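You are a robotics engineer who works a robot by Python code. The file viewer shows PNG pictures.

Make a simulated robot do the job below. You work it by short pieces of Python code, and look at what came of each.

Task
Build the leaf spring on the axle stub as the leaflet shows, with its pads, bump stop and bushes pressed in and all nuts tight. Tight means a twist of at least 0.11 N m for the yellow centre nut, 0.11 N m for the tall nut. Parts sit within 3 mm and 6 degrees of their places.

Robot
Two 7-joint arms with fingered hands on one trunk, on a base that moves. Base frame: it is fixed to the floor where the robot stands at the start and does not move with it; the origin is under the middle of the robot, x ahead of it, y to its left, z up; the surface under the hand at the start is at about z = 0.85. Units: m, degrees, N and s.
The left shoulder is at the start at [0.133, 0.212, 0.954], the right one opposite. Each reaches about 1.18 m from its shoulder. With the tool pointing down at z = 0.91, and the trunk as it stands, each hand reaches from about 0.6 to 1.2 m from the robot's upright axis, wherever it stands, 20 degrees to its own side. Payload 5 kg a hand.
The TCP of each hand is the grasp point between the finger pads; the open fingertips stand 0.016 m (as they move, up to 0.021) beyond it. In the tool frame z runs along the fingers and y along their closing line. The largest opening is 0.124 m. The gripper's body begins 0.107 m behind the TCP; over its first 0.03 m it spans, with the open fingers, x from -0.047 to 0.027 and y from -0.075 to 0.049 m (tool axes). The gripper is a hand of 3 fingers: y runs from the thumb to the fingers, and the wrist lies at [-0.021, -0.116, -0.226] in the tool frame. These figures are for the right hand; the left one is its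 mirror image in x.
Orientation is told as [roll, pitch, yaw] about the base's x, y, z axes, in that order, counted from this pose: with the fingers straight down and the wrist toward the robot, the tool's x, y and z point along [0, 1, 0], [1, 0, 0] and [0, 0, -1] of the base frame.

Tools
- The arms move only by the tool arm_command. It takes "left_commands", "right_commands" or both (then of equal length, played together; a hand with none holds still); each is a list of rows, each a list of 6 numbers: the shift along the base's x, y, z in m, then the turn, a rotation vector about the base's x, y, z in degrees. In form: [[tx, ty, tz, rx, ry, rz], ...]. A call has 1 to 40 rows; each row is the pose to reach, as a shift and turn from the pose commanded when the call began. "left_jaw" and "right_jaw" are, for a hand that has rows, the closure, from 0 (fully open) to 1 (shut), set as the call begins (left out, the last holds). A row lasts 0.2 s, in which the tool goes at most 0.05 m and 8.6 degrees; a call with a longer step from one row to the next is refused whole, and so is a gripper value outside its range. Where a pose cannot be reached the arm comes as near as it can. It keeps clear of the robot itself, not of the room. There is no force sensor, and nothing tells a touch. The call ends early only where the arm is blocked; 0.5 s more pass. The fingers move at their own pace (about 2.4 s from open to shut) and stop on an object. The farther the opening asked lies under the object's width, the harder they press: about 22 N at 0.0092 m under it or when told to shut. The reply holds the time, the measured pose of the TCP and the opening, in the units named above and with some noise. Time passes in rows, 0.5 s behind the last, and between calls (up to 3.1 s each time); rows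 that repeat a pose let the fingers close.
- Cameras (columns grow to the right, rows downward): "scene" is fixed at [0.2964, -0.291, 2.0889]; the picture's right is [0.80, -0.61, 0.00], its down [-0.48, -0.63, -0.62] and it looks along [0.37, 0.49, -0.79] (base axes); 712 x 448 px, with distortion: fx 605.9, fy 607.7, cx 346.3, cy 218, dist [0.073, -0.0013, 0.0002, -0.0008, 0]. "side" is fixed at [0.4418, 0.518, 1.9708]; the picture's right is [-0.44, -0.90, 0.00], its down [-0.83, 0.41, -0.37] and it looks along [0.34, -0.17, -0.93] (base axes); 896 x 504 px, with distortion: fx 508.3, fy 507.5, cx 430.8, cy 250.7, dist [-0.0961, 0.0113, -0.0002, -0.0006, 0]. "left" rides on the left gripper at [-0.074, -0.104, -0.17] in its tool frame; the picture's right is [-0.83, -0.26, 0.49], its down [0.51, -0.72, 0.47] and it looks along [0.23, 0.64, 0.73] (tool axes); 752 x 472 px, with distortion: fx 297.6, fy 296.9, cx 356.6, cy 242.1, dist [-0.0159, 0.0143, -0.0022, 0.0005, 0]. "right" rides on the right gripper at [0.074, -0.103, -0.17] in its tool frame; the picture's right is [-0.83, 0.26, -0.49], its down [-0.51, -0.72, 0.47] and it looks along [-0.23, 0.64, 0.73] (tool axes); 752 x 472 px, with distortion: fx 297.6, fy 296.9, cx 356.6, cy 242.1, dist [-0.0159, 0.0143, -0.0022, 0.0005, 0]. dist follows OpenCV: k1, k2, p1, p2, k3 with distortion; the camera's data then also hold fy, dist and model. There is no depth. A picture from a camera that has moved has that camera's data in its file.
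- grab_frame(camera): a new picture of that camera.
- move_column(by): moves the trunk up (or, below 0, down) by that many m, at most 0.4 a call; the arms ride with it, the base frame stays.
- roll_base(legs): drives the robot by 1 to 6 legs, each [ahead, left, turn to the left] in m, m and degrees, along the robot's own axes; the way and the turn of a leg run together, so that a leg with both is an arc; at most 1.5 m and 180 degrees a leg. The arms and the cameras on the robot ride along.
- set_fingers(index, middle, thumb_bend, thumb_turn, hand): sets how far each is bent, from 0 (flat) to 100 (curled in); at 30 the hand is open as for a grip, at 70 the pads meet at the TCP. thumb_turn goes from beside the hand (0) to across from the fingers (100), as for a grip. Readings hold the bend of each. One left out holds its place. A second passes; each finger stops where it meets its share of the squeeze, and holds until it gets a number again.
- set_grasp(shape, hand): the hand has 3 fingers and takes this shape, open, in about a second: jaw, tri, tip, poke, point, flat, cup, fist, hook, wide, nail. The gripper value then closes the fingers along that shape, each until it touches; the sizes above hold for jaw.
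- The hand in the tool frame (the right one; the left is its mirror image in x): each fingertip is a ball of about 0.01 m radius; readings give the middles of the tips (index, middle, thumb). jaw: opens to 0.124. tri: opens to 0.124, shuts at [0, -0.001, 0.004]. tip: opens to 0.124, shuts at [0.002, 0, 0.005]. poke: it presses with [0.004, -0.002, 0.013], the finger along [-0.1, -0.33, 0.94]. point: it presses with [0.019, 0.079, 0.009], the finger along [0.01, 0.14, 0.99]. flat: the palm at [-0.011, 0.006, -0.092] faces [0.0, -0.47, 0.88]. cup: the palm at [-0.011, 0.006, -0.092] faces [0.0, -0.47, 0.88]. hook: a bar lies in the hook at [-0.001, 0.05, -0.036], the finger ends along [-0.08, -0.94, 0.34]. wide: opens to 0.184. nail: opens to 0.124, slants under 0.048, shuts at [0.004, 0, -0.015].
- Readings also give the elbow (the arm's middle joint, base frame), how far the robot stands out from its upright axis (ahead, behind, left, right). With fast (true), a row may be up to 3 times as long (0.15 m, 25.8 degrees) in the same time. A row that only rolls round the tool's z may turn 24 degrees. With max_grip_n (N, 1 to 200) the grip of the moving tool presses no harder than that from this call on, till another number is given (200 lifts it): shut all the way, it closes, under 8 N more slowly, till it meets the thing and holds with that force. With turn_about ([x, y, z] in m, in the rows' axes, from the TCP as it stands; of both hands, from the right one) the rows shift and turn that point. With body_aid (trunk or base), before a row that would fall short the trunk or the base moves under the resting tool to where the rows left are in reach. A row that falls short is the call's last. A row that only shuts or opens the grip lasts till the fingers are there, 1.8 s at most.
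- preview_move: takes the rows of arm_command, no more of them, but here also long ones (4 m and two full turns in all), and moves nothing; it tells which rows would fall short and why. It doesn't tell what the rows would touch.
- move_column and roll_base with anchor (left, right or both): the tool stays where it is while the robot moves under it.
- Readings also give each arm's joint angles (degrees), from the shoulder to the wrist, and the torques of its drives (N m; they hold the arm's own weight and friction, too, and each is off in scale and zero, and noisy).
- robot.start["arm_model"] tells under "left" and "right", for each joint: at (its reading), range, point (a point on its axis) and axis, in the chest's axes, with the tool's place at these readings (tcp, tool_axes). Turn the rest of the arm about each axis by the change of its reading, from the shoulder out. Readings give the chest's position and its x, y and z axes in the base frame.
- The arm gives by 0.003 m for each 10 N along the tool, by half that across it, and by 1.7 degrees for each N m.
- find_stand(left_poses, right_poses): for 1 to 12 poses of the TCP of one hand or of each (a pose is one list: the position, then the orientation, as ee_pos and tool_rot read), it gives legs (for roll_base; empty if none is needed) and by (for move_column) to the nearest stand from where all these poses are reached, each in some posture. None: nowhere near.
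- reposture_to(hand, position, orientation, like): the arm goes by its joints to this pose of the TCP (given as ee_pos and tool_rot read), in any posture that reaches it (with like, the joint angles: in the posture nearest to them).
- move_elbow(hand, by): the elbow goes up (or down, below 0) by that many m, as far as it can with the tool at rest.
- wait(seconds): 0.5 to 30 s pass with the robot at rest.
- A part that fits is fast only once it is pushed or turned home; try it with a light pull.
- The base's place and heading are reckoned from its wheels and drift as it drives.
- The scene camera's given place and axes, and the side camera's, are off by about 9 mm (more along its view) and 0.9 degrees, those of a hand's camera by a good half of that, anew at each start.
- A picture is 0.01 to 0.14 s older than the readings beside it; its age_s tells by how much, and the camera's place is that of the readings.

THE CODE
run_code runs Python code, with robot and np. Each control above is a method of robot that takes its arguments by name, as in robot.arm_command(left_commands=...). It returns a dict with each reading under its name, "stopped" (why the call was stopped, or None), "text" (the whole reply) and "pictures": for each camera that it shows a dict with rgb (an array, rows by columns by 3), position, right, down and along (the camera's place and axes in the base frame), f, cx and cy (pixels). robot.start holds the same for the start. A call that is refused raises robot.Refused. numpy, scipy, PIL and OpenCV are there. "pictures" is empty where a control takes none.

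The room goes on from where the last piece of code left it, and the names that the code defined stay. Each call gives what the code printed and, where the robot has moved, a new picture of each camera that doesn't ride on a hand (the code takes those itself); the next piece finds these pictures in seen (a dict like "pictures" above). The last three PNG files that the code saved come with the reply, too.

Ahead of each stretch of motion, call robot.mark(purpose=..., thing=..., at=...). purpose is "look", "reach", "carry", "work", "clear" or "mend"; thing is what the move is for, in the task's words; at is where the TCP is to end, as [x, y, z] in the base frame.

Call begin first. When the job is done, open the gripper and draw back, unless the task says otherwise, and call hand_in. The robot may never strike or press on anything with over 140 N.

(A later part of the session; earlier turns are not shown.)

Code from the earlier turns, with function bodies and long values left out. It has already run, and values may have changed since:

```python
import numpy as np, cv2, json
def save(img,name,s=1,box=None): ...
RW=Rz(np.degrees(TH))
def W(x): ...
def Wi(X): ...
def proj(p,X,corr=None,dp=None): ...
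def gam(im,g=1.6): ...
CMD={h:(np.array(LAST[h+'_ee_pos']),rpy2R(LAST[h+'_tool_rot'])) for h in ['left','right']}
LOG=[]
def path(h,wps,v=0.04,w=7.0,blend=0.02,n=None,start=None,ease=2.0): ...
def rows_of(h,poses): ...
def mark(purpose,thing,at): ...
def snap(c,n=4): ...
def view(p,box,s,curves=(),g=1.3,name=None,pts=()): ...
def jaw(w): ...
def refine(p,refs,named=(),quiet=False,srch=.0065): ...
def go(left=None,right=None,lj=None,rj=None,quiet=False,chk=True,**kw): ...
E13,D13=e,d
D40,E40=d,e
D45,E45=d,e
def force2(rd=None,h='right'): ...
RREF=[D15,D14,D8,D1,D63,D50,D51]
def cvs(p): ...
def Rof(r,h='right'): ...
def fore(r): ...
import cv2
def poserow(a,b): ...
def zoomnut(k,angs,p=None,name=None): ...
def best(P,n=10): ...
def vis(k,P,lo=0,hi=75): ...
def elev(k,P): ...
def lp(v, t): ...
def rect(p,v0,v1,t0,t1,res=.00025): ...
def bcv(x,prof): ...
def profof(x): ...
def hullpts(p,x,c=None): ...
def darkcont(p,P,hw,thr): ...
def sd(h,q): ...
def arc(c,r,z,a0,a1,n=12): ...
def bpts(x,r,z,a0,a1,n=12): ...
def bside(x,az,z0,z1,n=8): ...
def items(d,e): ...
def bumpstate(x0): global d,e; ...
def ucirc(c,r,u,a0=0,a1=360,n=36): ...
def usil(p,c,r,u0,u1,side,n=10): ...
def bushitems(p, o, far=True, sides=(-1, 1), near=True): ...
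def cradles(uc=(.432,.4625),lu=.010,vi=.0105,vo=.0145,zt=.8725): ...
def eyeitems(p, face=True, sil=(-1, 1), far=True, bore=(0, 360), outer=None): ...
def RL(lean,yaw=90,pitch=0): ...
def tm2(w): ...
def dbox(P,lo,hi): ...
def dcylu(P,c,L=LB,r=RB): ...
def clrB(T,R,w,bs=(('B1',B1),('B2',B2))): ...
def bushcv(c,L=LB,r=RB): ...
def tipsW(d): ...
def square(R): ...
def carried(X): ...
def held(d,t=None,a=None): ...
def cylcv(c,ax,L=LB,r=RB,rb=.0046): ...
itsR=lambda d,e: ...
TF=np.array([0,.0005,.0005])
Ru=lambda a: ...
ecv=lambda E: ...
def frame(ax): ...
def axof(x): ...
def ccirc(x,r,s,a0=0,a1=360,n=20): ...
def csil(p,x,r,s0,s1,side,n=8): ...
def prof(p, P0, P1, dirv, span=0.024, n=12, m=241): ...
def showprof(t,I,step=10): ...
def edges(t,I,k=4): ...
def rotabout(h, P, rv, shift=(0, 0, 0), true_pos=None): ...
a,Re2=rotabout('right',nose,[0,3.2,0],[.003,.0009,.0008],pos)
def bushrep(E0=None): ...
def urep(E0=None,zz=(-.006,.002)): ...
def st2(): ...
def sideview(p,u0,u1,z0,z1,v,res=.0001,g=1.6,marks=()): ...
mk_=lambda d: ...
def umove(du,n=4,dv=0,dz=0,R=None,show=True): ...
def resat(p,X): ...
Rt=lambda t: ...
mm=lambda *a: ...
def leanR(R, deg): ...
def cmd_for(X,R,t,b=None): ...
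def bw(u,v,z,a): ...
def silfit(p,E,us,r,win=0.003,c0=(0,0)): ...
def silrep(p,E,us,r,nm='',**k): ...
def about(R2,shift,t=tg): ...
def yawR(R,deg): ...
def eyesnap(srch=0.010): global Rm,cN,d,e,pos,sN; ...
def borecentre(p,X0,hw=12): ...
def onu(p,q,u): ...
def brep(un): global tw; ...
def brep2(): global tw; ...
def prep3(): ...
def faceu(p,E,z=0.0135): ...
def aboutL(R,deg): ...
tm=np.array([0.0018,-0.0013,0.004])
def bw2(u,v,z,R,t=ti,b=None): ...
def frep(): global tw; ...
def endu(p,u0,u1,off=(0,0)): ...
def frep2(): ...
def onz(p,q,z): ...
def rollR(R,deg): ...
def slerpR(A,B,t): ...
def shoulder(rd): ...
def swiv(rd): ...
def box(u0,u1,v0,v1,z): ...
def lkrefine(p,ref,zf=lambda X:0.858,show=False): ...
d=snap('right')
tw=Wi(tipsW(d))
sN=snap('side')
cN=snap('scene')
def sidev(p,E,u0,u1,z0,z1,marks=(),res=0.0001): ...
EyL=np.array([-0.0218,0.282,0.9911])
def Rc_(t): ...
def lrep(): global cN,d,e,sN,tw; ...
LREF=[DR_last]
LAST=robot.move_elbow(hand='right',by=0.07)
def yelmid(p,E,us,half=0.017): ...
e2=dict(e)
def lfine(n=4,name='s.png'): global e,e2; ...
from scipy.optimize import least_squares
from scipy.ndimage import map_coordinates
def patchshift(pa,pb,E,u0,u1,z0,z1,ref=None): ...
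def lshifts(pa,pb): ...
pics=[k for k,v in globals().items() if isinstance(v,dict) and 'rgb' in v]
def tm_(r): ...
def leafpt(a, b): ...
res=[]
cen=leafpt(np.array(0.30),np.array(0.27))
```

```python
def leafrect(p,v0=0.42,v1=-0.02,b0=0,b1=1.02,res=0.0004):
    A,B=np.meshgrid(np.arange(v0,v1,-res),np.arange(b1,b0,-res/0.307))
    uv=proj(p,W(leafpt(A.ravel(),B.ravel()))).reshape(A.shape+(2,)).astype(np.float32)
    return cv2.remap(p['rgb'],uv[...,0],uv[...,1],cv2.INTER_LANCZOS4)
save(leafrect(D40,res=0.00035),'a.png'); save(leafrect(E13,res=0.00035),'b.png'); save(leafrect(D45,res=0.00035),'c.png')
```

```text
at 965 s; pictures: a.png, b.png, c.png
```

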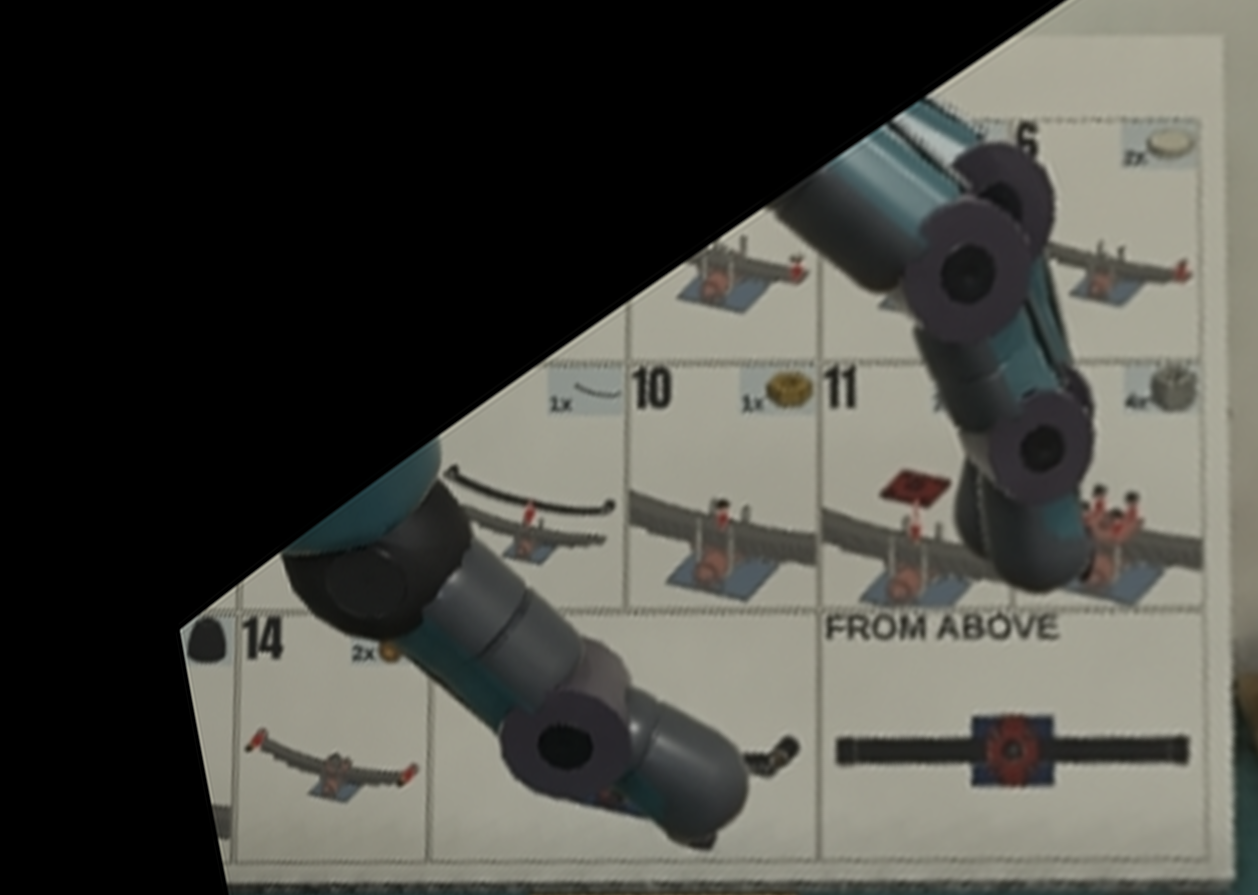

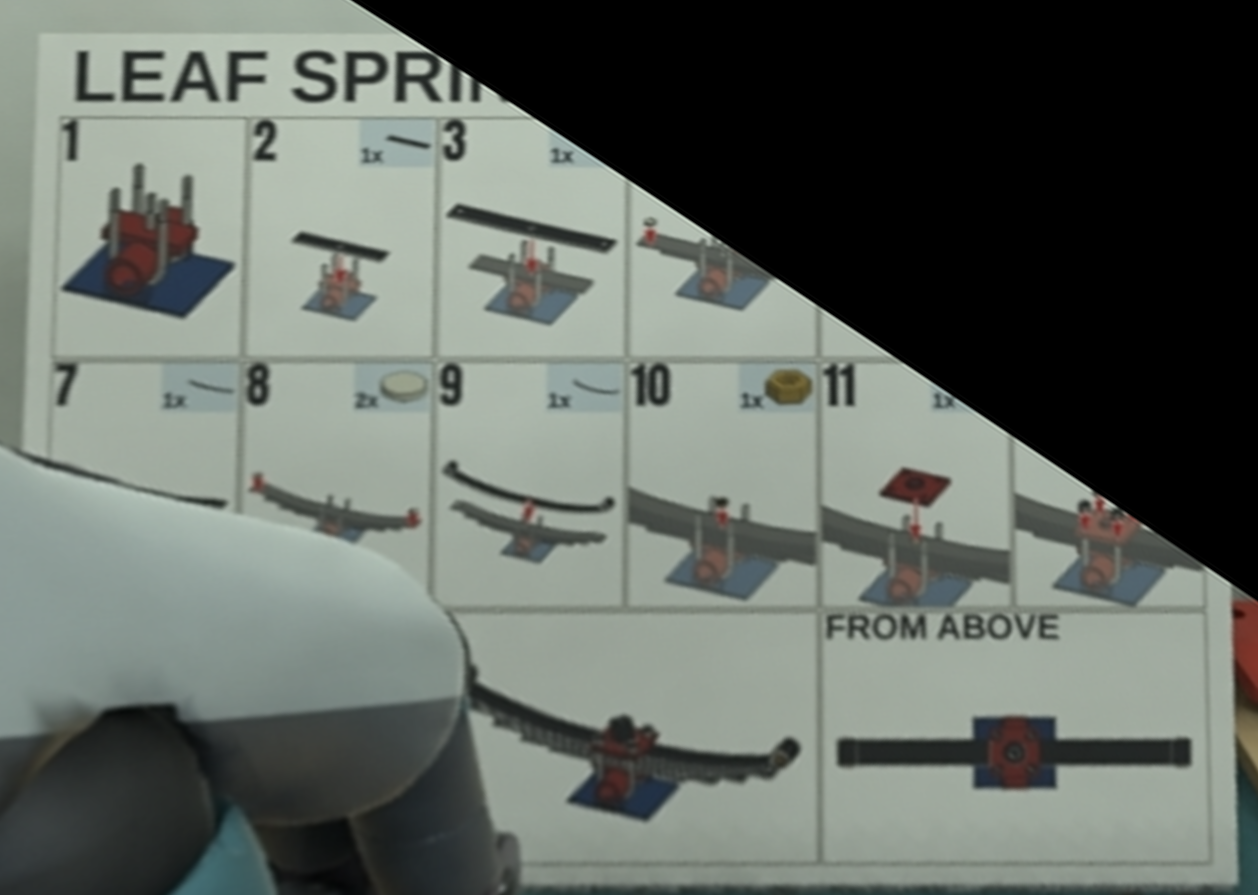

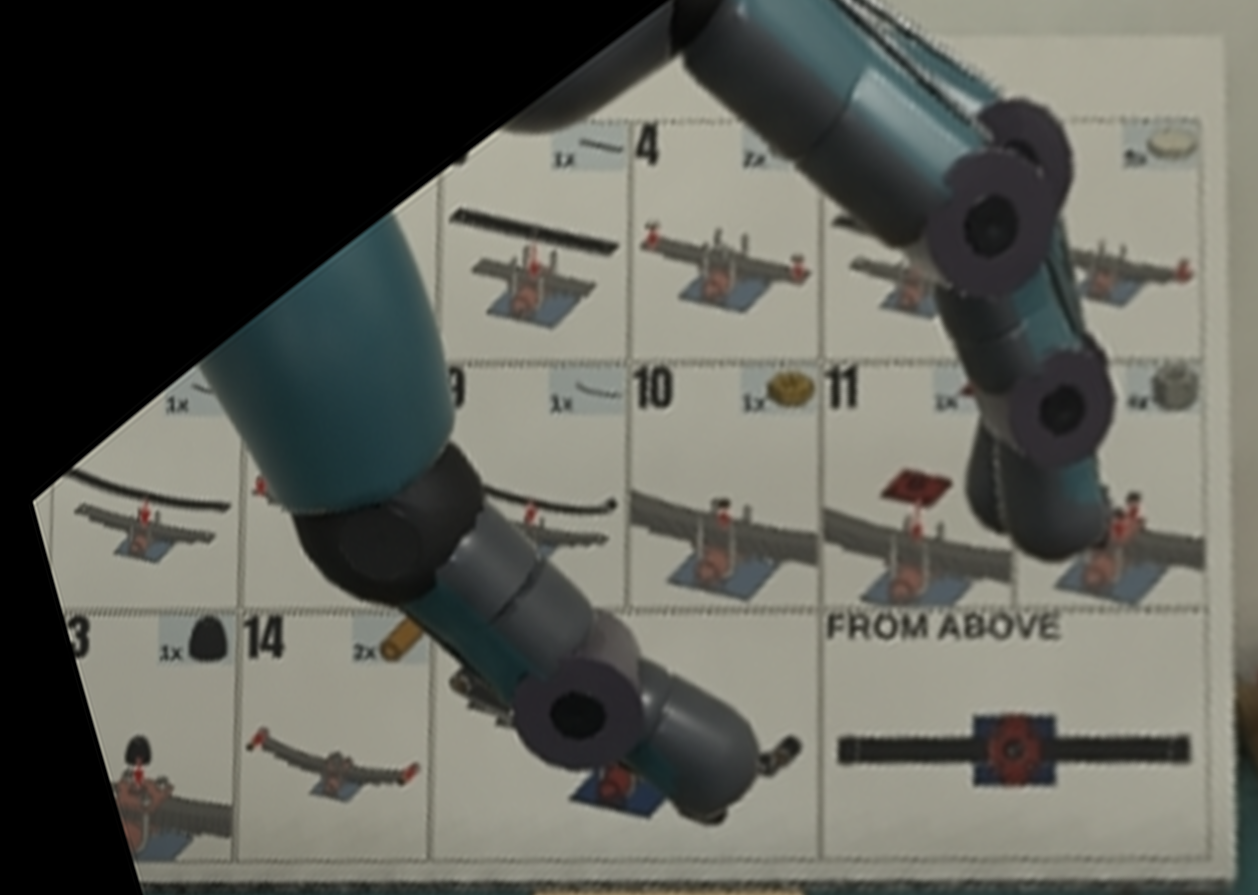

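```python
print(np.round(RW.T@Re2,3)); print('tm',tm,'TF',TF)
for i,(c,r) in enumerate(LOG):
    if i>372:
        Rk=RW.T@c['right'][1]
        if abs(Rk[0,1])>0.8 and Wi(c['right'][0])[0]<0.1:
            print(i,round(r['clock']),r['right_shape'],np.round(Wi(c['right'][0])*1000,1),np.round(Wi(np.array(r['right_ee_pos']))*1000,1),'w',r['right_gripper_width'],force2(r),np.round(np.array(r['right_fingertips'])[[0,2]]*1000,1).tolist(),np.round(Rk[:,2],2))
print(LAST['text'])
```

```text
[[-0.89   0.066  0.452]
 [ 0.19   0.953  0.236]
 [-0.415  0.296 -0.86 ]]
tm [ 0.0018 -0.0013  0.004 ] TF [0.     0.0005 0.0005]
373 785 jaw [  11.3   -3.2 1032.9] [  11.2   -7.3 1031.2] w 0.0487 [ 0.1  0.2 -0.1] [[9.2, 33.6, 5.6], [0.0, -34.8, 2.7]] [ 0.  0. -1.]
390 828 tip [   8.1 -287.9  998.7] [   5.6 -291.5  999.4] w 0.0724 [ 0.1  0.2 -0.4] [[-0.1, 45.8, 4.5], [0.6, -47.7, 3.6]] [ 0.  0. -1.]
391 829 tip [  11.1 -286.1  996.4] [   8.5 -289.7  997.5] w 0.062 [ 0.4  0.2 -0.1] [[0.3, 40.1, 4.4], [0.1, -40.3, 4.1]] [ 0.  0. -1.]
392 831 tip [  11.1 -286.1  996.4] [   8.5 -290.2  997.8] w 0.0438 [-0.6  1.3 -0.3] [[3.1, 29.1, 4.8], [0.4, -36.9, 3.4]] [ 0.  0. -1.]
393 832 tip [   6.3 -286.1  996.4] [   5.8 -288.8  998.5] w 0.0421 [-1.2  0.1 -2.2] [[0.9, 28.2, 5.5], [-0.6, -33.6, 2.6]] [ 0.  0. -1.]
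394 833 tip [   2.3 -286.1  995.6] [   0.2 -288.2  997.8] w 0.0433 [-1.1  0.4 -3.3] [[0.9, 28.2, 5.5], [-0.6, -33.6, 2.6]] [ 0.  0. -1.]
395 834 tip [   7.8 -286.1  996.4] [   4.2 -289.1  998.1] w 0.0433 [-0.  -0.4 -0.2] [[0.9, 28.2, 5.5], [0.4, -34.4, 2.5]] [ 0.  0. -1.]
396 836 tip [  17.3 -287.3  997.2] [  14.3 -289.1  998.5] w 0.0794 [-0.1 -0.2 -0.1] [[-0.6, 48.2, 4.8], [-0.6, -49.9, 3.1]] [ 0.  0. -1.]
397 839 fingers [  17.3 -295.5  997.5] [  14.7 -298.6  999.4] w 0.0737 [-0.3 -0.2 -0.1] [[10.4, 23.9, 7.1], [-2.3, -63.5, 3.1]] [ 0.  0. -1.]
398 841 fingers [  13.  -293.7  996.5] [  11.9 -296.2  997.6] w 0.0587 [-6.2  0.8 -0.4] [[8.9, 8.6, 3.8], [-2.3, -63.5, 3.1]] [ 0.  0. -1.]
399 843 fingers [  18.  -293.7  996.5] [  14.5 -295.   997.8] w 0.0498 [-0.5 -0.4  0.1] [[9.7, 9.3, 4.5], [-0.8, -53.9, 4.1]] [ 0.  0. -1.]
400 845 fingers [  21.  -293.7  996.5] [  18.6 -296.8  997.2] w 0.0493 [ 0.5 -1.4 -0. ] [[9.9, 10.0, 4.4], [-0.8, -53.9, 4.1]] [ 0.  0. -1.]
401 846 fingers [  23.  -293.7  996.5] [  21.1 -296.7  996.5] w 0.0493 [ 1.4 -1.2 -2.2] [[9.9, 9.4, 4.2], [-2.3, -53.9, 4.3]] [ 0.  0. -1.]
402 846 fingers [  25.  -293.7  996.5] [  21.  -296.6  996.6] w 0.0493 [ 1.3 -0.9 -2.3] [[9.9, 9.4, 4.2], [-2.3, -53.9, 4.3]] [ 0.  0. -1.]
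403 848 fingers [  27.  -293.7  996.5] [  25.1 -297.9  996.1] w 0.0488 [ 0.4 -0.8 -2. ] [[8.7, 6.5, 2.6], [-2.1, -55.7, 4.4]] [ 0.  0. -1.]
404 849 fingers [  29.  -293.7  996.5] [  25.6 -296.8  996.8] w 0.0512 [ 1.1 -0.2 -1.6] [[10.3, 8.5, 2.8], [-2.8, -57.1, 3.6]] [ 0.  0. -1.]
405 852 fingers [  13.5 -293.7  995.3] [  14.6 -296.7  996.4] w 0.0557 [-4.9  0.1 -2.5] [[10.4, 6.3, 1.6], [-5.2, -63.1, 3.2]] [ 0.  0. -1.]
clock: 965.3
left_ee_pos: [0.6253, 0.854, 0.9485]
left_tool_rot: [-0.2, -34.9, -64.6]
left_gripper_width: 0.0576
left_shape: jaw
left_bend: [51.0, 51.0, 51.0, 100.0]
left_fingertips: [[-0.0073, 0.0391, 0.0044], [0.0143, 0.0384, 0.0046], [-0.0004, -0.0398, 0.0035]]
left_joint angles: [94.2, 73.6, -54.4, 72.7, 151.5, -80.6, -83.4]
left_joint torques: [29.35, 19.09, 15.77, 1.13, 1.52, 0.12, 0.09]
left_elbow: [0.1303, 0.919, 1.0503]
right_ee_pos: [0.5313, 0.6453, 0.9957]
right_tool_rot: [-13.2, -12.5, 98.5]
right_gripper_width: 0.0307
right_shape: tip
right_bend: [59.0, 93.0, 60.0, 100.0]
right_fingertips: [[0.0023, 0.0244, 0.0052], [-0.0112, -0.0034, -0.057], [0.0003, -0.0252, 0.003]]
right_joint angles: [148.0, 11.7, -103.9, 109.3, 79.2, -28.3, 21.5]
right_joint torques: [34.04, 6.84, 20.15, -11.02, -0.35, 0.86, -0.32]
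right_elbow: [0.5843, 0.0507, 1.2893]
right joints allow a turn about the tool's z of: [150.0, 0.0]
trunk travel left (down, up): [-0.302, 0.262]
robot x, y, heading: [0.0042, 0.2294, 10.1]
stands out: [0.759, 0.293, 0.813, 0.35]
chest position: [0.0858, 0.2428, 1.1253]
chest axes: [[0.8077, 0.1482, -0.5707], [-0.1805, 0.9836, 0.0001], [0.5613, 0.1029, 0.8212]]
at 965 s; pictures: none, as the robot has not moved
```

```python
R0k=RW@np.array([[0,1,0],[1,0,0],[0,0,-1.]]).T
print(np.round(RW.T@R0k,2))
c0=Wi(CMD['right'][0]); Rc=CMD['right'][1]
tE=mm(0.2,0,4.3)
XE=EyL+mm(26.8,0,-1.4)
bE=mm(-2,-2,1)
cE=cmd_for(XE,R0k,tE,bE); print(np.round(cE*1000,1))
Rh=slerpR(Rc,R0k,0.55)
wps=[(c0+mm(-10,0,6),Rc),(c0+mm(-8,3,42),slerpR(Rc,R0k,0.15)),(cE+mm(-3,-3,48),slerpR(Rc,R0k,0.85)),(cE+mm(0,0,30),R0k)]
rows=path('right',wps,v=0.03,w=7.5,blend=0.012)
print(len(rows))
pv=robot.preview_move(right_commands=rows_of('right',rows+path('right',[(cE,R0k)],start=rows[-1],n=3)))
print(pv['text'])
```

```text
[[ 0.  1.  0.]
 [ 1.  0.  0.]
 [ 0.  0. -1.]]
[  7.  283.8 993. ]
15
every row is in reach
right fingertips at the last pose, as now bent (base frame): [[0.586, 0.684, 0.989], [0.56, 0.665, 1.051], [0.536, 0.673, 0.991]]
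at 965 s; pictures: scene, side
```

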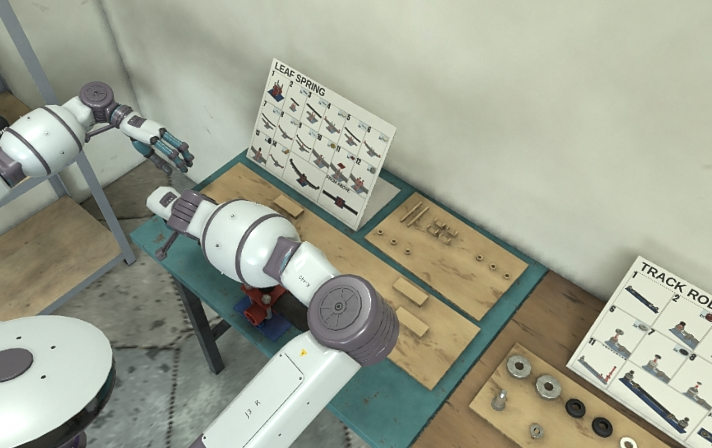

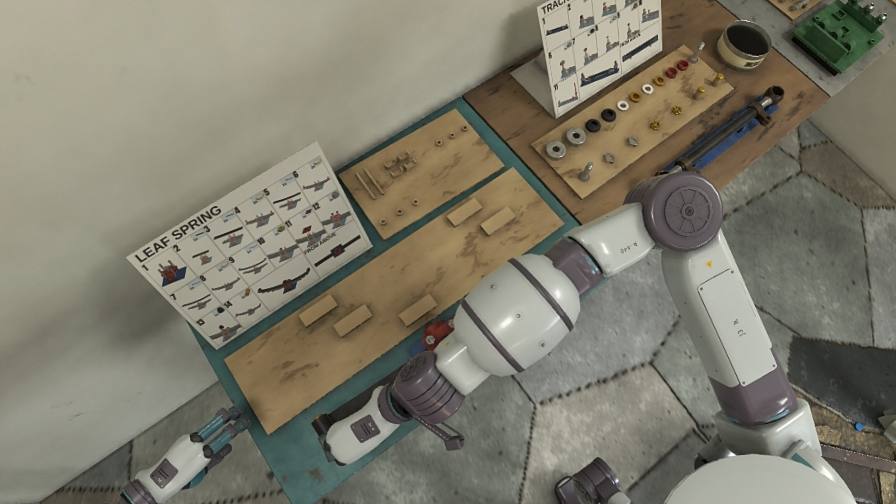

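```python
EREF=e2
wps=[(c0+mm(-10,0,6),Rc),(c0+mm(-8,3,42),slerpR(Rc,R0k,0.15)),(cE+mm(-3,-3,48),slerpR(Rc,R0k,0.85)),(cE+mm(0,0,32),R0k),(cE+mm(0,0,4),R0k)]
rows=path('right',wps,v=0.03,w=7.5,blend=0.012)
mark('reach','left bush',cE)
go(right=rows,rj=jaw(.066),quiet=True)
def lrep2():
    global d,sN,cN,tw
    ft=np.array(LAST['right_fingertips']); print('tipdist %.1f'%(1000*np.linalg.norm(ft[0]-ft[2])),'F',force2(),np.round(ft[[0,2]]*1000,1).tolist())
    d=snap('right'); pos0=np.array(d['position']); refine(d,RREF+LREF,srch=0.012)
    tw=Wi(tipsW(d))-EyL; print('tips',np.round(tw*1000,1).tolist(),'mid',np.round(tw.mean(0)*1000,1))
    print('reading',np.round((Wi(np.array(LAST['right_ee_pos']))-EyL)*1000,1),'cmd',np.round((Wi(CMD['right'][0])-EyL)*1000,1))
    global e2
    es=[snap('left') for _ in range(4)]
    e2=dict(EREF); e2['rgb']=np.mean([x['rgb'].astype(float) for x in es],0)
    save(sidev(e2,EyL,-.035,.085,-.025,.035,marks=tw),'s.png')
    c=proj(d,W(np.array([EyL+mm(15,0,0)])))[0]
    view(d,(c[0]-80,c[1]-55,c[0]+80,c[1]+55),6,g=1.6,name='a.png')
lrep2(); print(fore(LAST))
```

```text
tipdist 86.3 F [-0.1  0.2  0.4] [[0.2, 42.2, 5.2], [0.5, -44.1, 2.9]]
right refined n 11 / 11 dp [-0.5 -1.7 -3.3] [-0.02 -0.04 -0.04] med res 0.41
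tips [[69.5, -2.8, -0.0], [-16.8, -2.7, 2.2]] mid [26.3 -2.7  1.1]
reading [25.8 -2.9  7.8] cmd [28.8  1.8  5.9]
(array([ -77., -182., 1257.]), array([-112.,  258., 1225.]), array([ 0.272,  0.   , -0.021]))
at 969 s; pictures: scene, side, s.png, a.png
```

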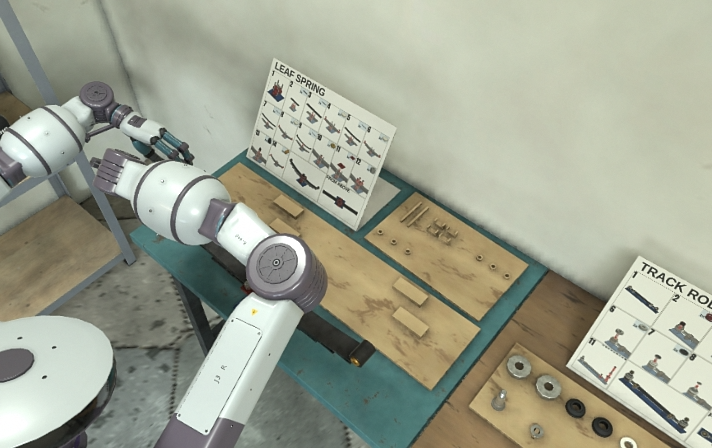

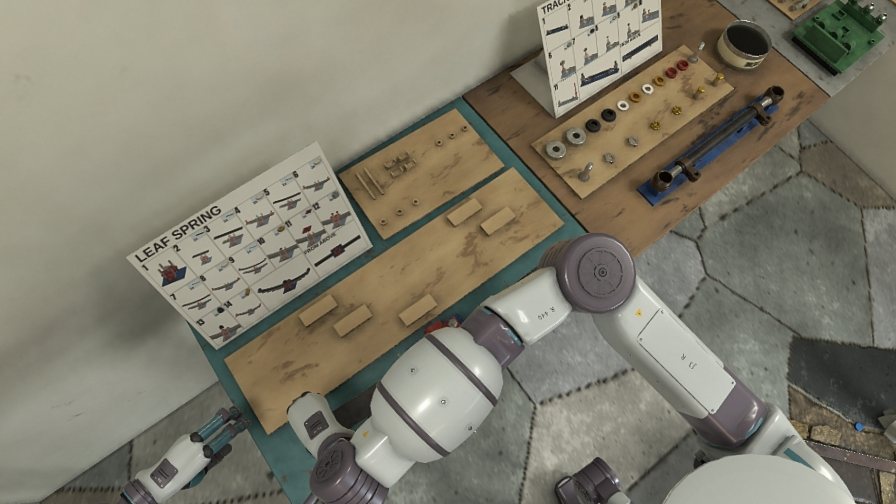

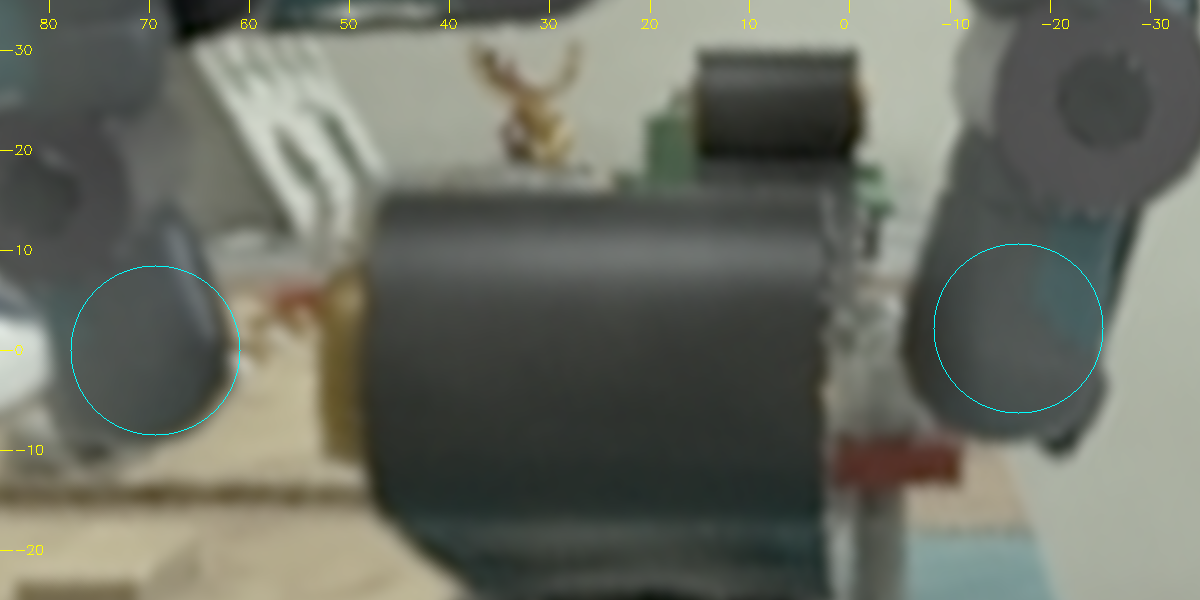

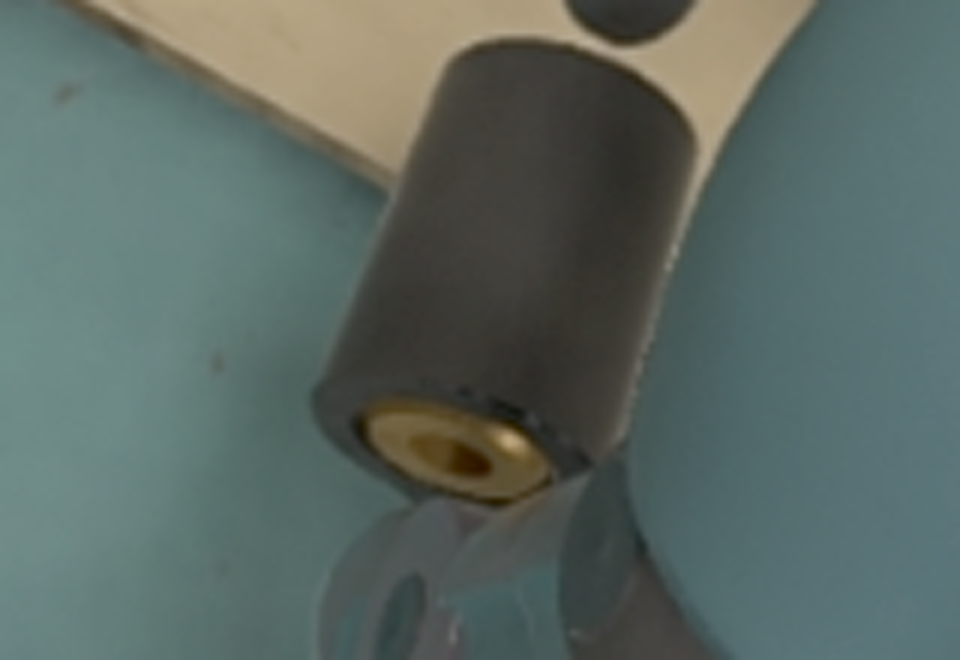

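```python
silrep(d,EyL,np.array([10,18,26,34,42])/1000,.0162,'hand eye',win=.004,c0=(-.002,0))
def facev(p,E,u,half=0.02,res=0.00005,g=1.6):
    V,Z=np.meshgrid(np.arange(half,-half,-res),np.arange(half,-half,-res))
    uv=proj(p,W(np.c_[np.full(V.size,E[0]+u),V.ravel()+E[1],Z.ravel()+E[2]])).reshape(V.shape+(2,)).astype(np.float32)
    im=cv2.remap(np.clip(gam(p['rgb'],g),0,255).astype(np.uint8),uv[...,0],uv[...,1],cv2.INTER_LANCZOS4)
    for t in np.arange(-15,16,5):
        x=int((half-t/1000)/res); cv2.line(im,(x,0),(x,14),(255,255,0),1); cv2.putText(im,'%d'%t,(x-8,30),0,.45,(255,255,0),1)
        cv2.line(im,(0,x),(14,x),(255,255,0),1); cv2.putText(im,'%d'%t,(16,x+4),0,.45,(255,255,0),1)
    return im
ds=[snap('right') for _ in range(4)]; dm=dict(d); dm['rgb']=np.mean([x['rgb'].astype(float) for x in ds],0)
im=facev(dm,EyL,0.002); save(im,'a.png')
print(np.round((Wi(np.array(d['position']))-EyL)*1000))
```

```text
hand eye n [ 0.    0.92 -0.39] mid [ 0.52  0.42  0.5   0.21 -0.1 ] dia [32.4 32.4 32.4 33.4 33.8] at0 0.78 slope -1.04 deg
[-76.  73. 179.]
at 969 s; pictures: a.png
```

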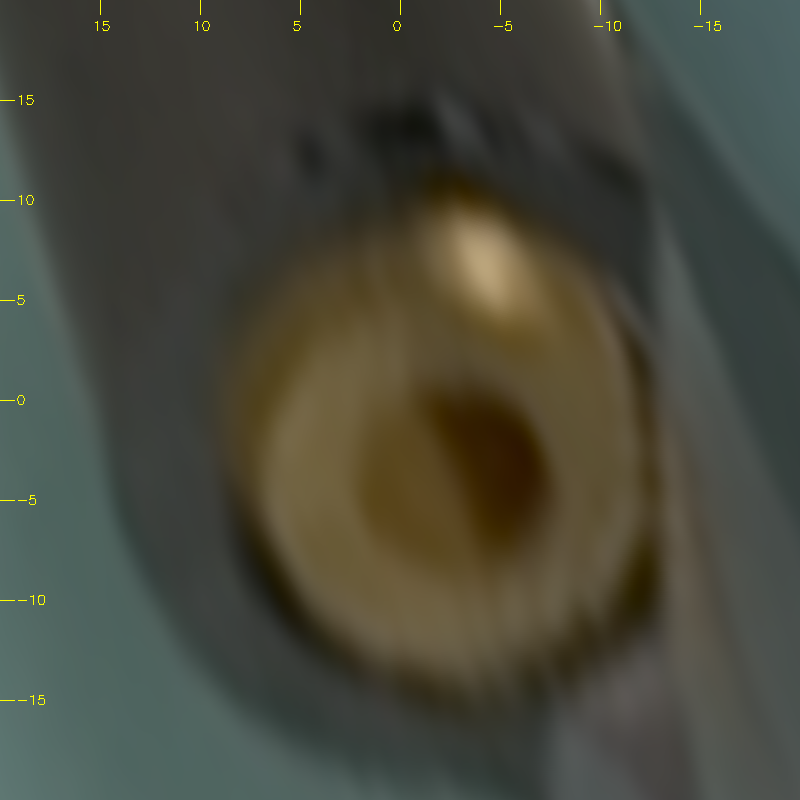

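```python
Rk1=leanR(R0k,1.5)
wp=about(Rk1,mm(-2,1.5,-1.8),t=tE)
mark('work','left bush',wp[0])
rows=path('right',[wp],n=2,ease=1); rows+= [rows[-1]]*5
go(right=rows,rj=1.0,quiet=True,max_grip_n=7)
lrep2()
def shifts2(pa,pb):
    o={}
    for nm,b in [('bg',(26,40,18,32)),('r eye',(-2,18,18,32)),('eye top',(10,40,8,19)),('eye far',(42,50,-22,-13)),('index',(56,75,-13,0)),('thumb',(-20,-3,-13,0))]:
        o[nm]=patchshift(pa,pb,EyL,*b,ref=EREF); 
    print({k:(v[0].tolist(),v[1]) for k,v in o.items()})
shifts2(EREF,e2)
```

```text
tipdist 64.5 F [-0.  -0.1 -0.6] [[0.8, 30.2, 4.7], [0.1, -34.3, 4.3]]
right refined n 11 / 11 dp [-0.5 -0.8 -2.5] [-0.02 -0.03  0.04] med res 0.29
tips [[56.2, -1.0, -0.6], [-8.3, -1.8, -1.9]] mid [24.  -1.4 -1.2]
reading [25.3 -0.9  6.5] cmd [26.7  3.3  4.1]
{'bg': ([0.0, -0.02], 2.3), 'r eye': ([0.25, 0.07], 8.1), 'eye top': ([-0.13, -0.08], 7.8), 'eye far': ([-0.1, -0.01], 1.5), 'index': ([9.44, -0.74], 42.8), 'thumb': ([-2.58, 1.44], 15.8)}
at 971 s; pictures: scene, side, s.png, a.png
```

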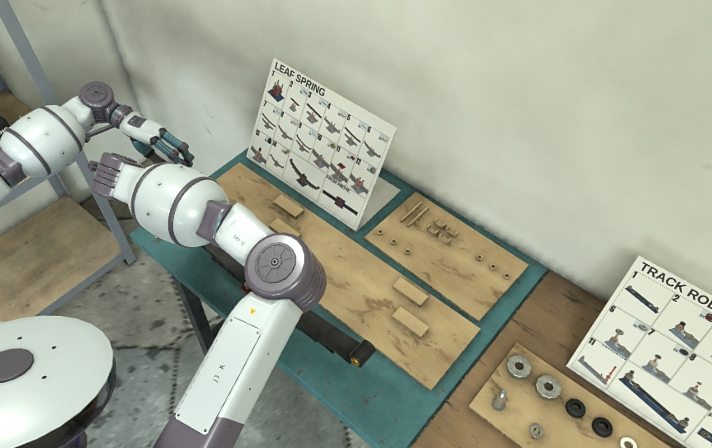

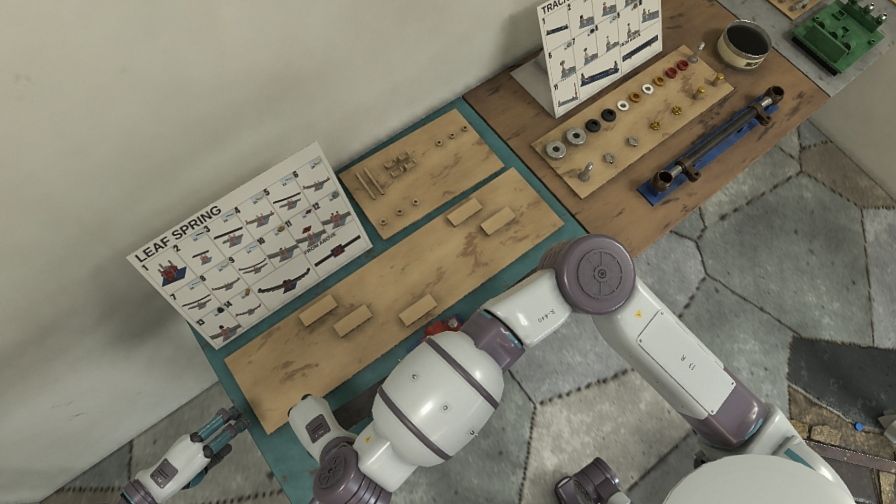

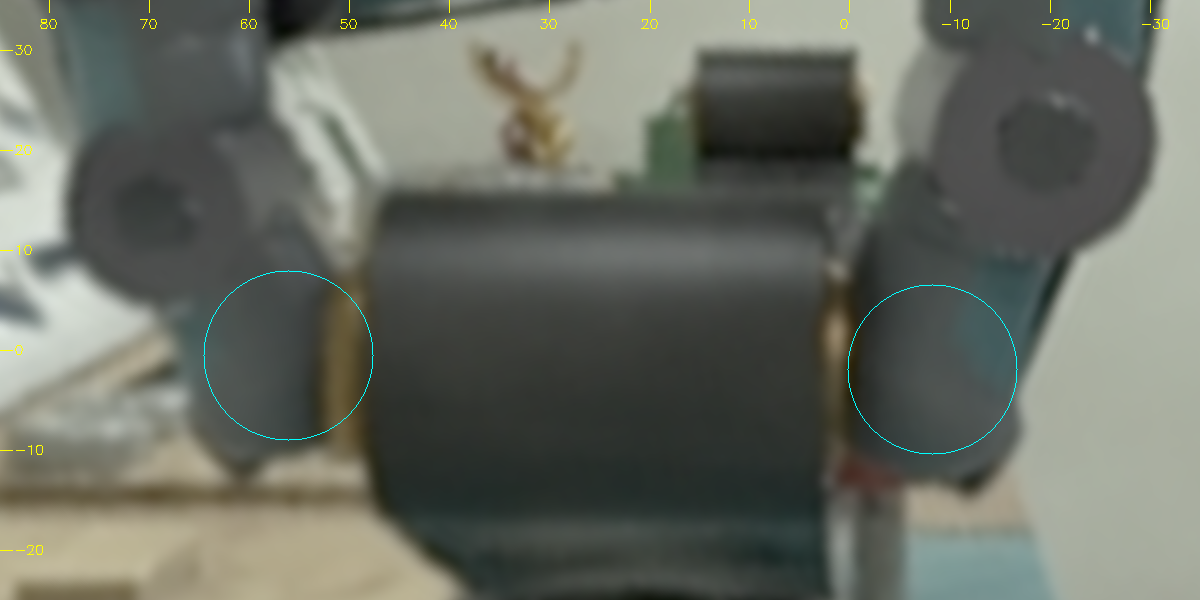

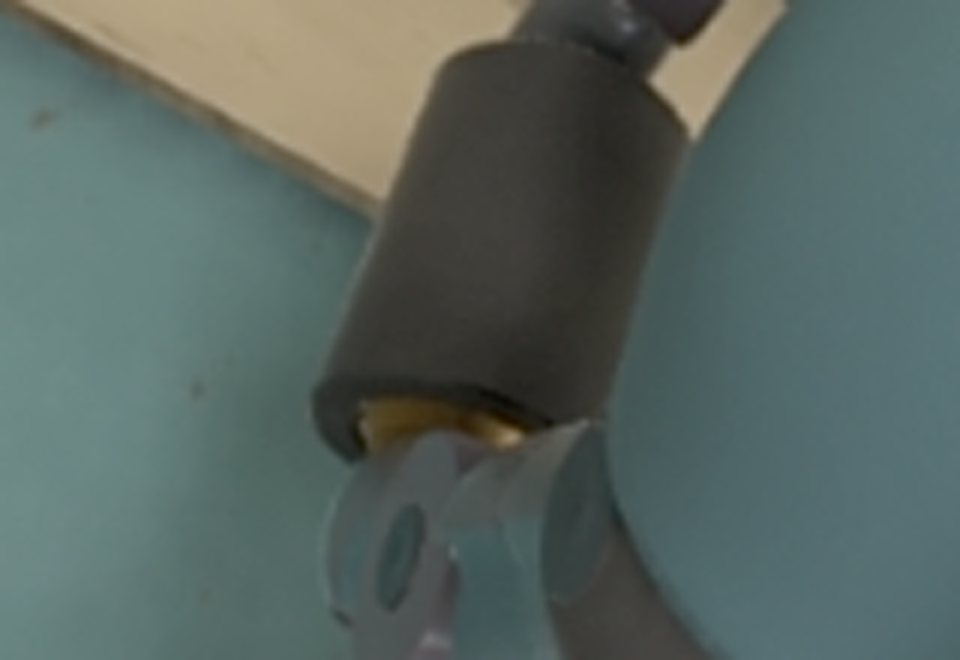

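```python
EG0=e2; DG0=d; cG=Wi(CMD['right'][0])
def lpic():
    global e2
    es=[snap('left') for _ in range(4)]
    e2=dict(EREF); e2['rgb']=np.mean([x['rgb'].astype(float) for x in es],0); return e2
def track(pa=None,show=True):
    pa=pa or EG0; lpic(); o={}
    for nm,b in [('eye',(41,49,-24,-14)),('eyetop',(24,46,12,17)),('index',(58,70,-14,-2)),('thumb',(-20,-5,-15,-3))]:
        o[nm]=patchshift(pa,e2,EyL,*b,ref=EREF)
    print('cmd',np.round((Wi(CMD['right'][0])-cG)*1000,1),'F',force2(),{k:(v[0].tolist(),v[1]) for k,v in o.items()})
    if show: save(sidev(e2,EyL,-.025,.075,-.022,.025,res=0.00008),'s.png')
    return o
go(right=path('right',[(cG+mm(-3.5,0,1.0),Rk1)],n=3,ease=1),quiet=True)
track()
```

```text
cmd [-3.5 -0.   1. ] F [-1.3  1.5  0.3] {'eye': ([-0.28, 0.04], 2.2), 'eyetop': ([-0.1, -0.06], 2.0), 'index': ([-2.71, 0.04], 14.7), 'thumb': ([-3.32, 0.38], 5.9)}
at 972 s; pictures: scene, side, s.png
```

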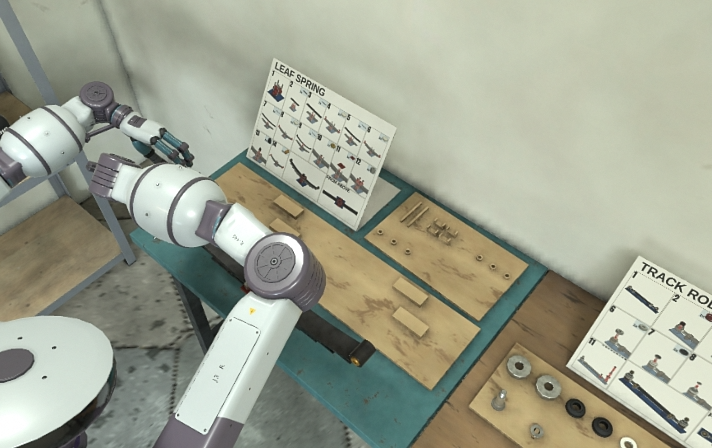

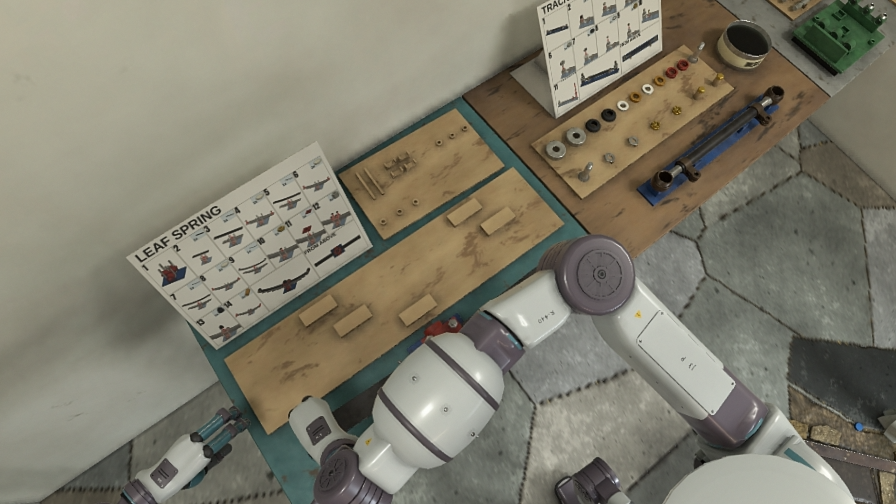

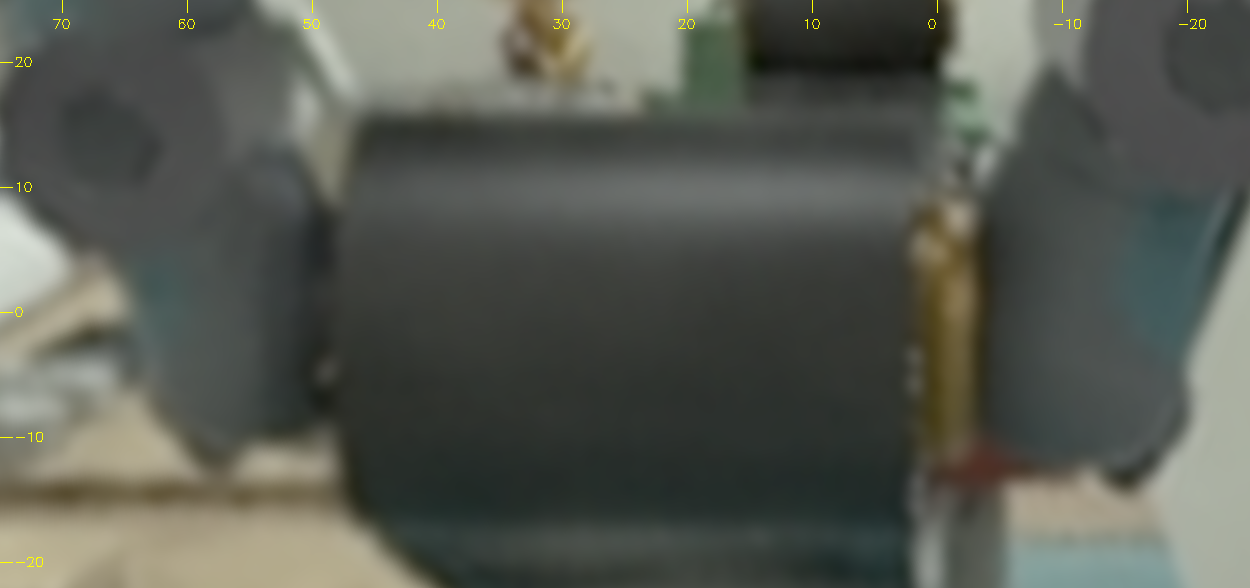

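```python
def track(pa=None,show=True):
    pa=pa or EG0; lpic(); o={}
    du=(Wi(CMD['right'][0])-cG)[0]*1000
    o['eye']=patchshift(pa,e2,EyL,41,49,-24,-14,ref=EREF); o['eyetop']=patchshift(pa,e2,EyL,24,44,12,17,ref=EREF)
    for nm,b in [('ik',(62,76,7,20)),('tk',(-27,-13,14,28)),('tt',(-18,-9,-14,-4))]:
        o[nm]=patchshift2(pa,e2,EyL,*b,ref=EREF,x0=(du,0))
    print('cmd',np.round((Wi(CMD['right'][0])-cG)*1000,1),'F',force2(),{k:(v[0].tolist(),v[1]) for k,v in o.items()})
    if show: save(sidev(e2,EyL,-.025,.075,-.022,.025,res=0.00008),'s.png')
    return o
def patchshift2(pa,pb,E,u0,u1,z0,z1,ref,x0=(0,0)):
    U,Z=np.meshgrid(np.arange(u0,u1,0.4)/1000,np.arange(z0,z1,0.4)/1000)
    X=np.c_[U.ravel()+E[0],np.full(U.size,E[1]),Z.ravel()+E[2]]
    uv=proj(ref,W(X)); J=np.c_[(proj(ref,W(X+mm(1,0,0)))-uv).mean(0),(proj(ref,W(X+mm(0,0,1)))-uv).mean(0)]
    from scipy.ndimage import spline_filter
    Fa=[spline_filter(pa['rgb'][...,k].astype(float)) for k in range(3)]; Fb=[spline_filter(pb['rgb'][...,k].astype(float)) for k in range(3)]
    smp=lambda F,uv: np.concatenate([map_coordinates(F[k],[uv[:,1],uv[:,0]],order=3,prefilter=False) for k in range(3)])
    A=smp(Fa,uv)
    r=least_squares(lambda x:smp(Fb,uv+J@x[:2])*(1+x[2])-A,[x0[0],x0[1],0],x_scale=[1,1,.1],loss='soft_l1',f_scale=2)
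    return np.round(r.x[:2],2),round(float(np.std(r.fun)),1)
track(show=False)
go(right=path('right',[(cG+mm(-3.2,0,1.6),Rk1),(cG+mm(-0.5,0,1.6),Rk1)],n=6,ease=1,blend=0),quiet=True)
track()
```

```text
cmd [-3.5 -0.   1. ] F [-1.3  1.5  0.3] {'eye': ([-0.28, 0.04], 2.2), 'eyetop': ([-0.04, -0.05], 2.1), 'ik': ([-3.09, 0.19], 1.9), 'tk': ([-3.32, 0.41], 2.8), 'tt': ([-3.33, 0.47], 5.6)}
cmd [-0.5 -0.   1.6] F [-0.   1.5  1.7] {'eye': ([-0.04, 0.05], 1.9), 'eyetop': ([-0.08, -0.0], 1.3), 'ik': ([-1.28, 1.28], 2.5), 'tk': ([-1.17, 1.75], 3.3), 'tt': ([-1.22, 1.6], 5.5)}
at 973 s; pictures: scene, side, s.png
```

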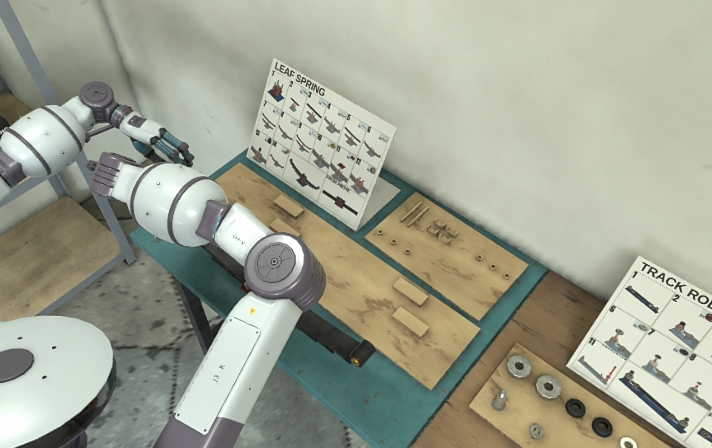

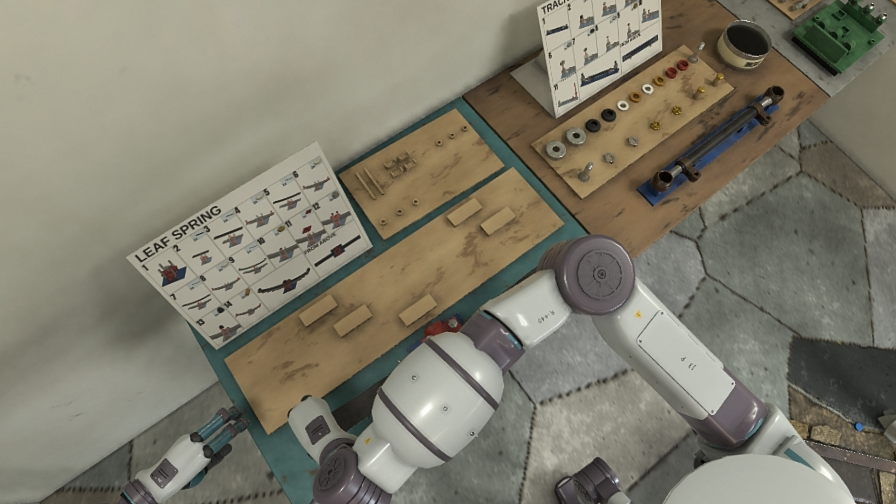

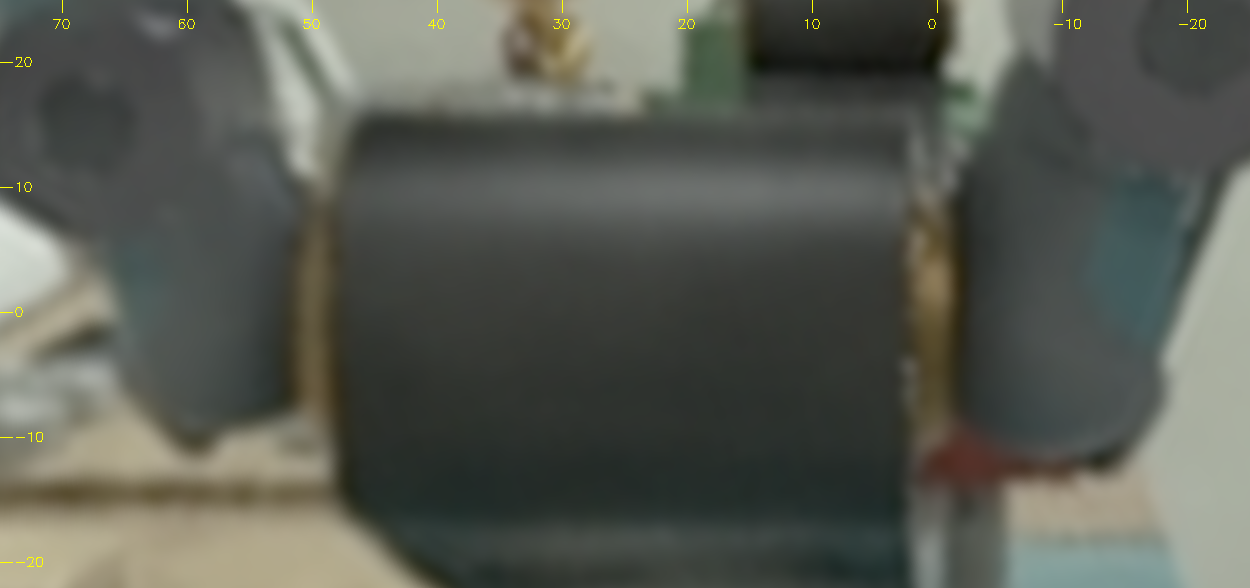

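```python
pts=[(0.2,0,0.9),(0.2,0,0.45),(0.2,-0.6,0.45),(0.2,-1.2,0.45),(0.2,-1.7,0.45),(0.2,-1.7,0.45)]
go(right=[(W(cG+mm(*p_)),Rk1) for p_ in pts],quiet=True)
track()
```

```text
cmd [ 0.2 -1.7  0.4] F [-0.5 -1.9 -0.5] {'eye': ([-0.09, 0.14], 2.4), 'eyetop': ([0.07, 0.17], 2.0), 'ik': ([-1.62, 0.32], 2.1), 'tk': ([-0.97, 0.58], 3.8), 'tt': ([-0.95, 0.59], 3.4)}
at 974 s; pictures: scene, side, s.png
```

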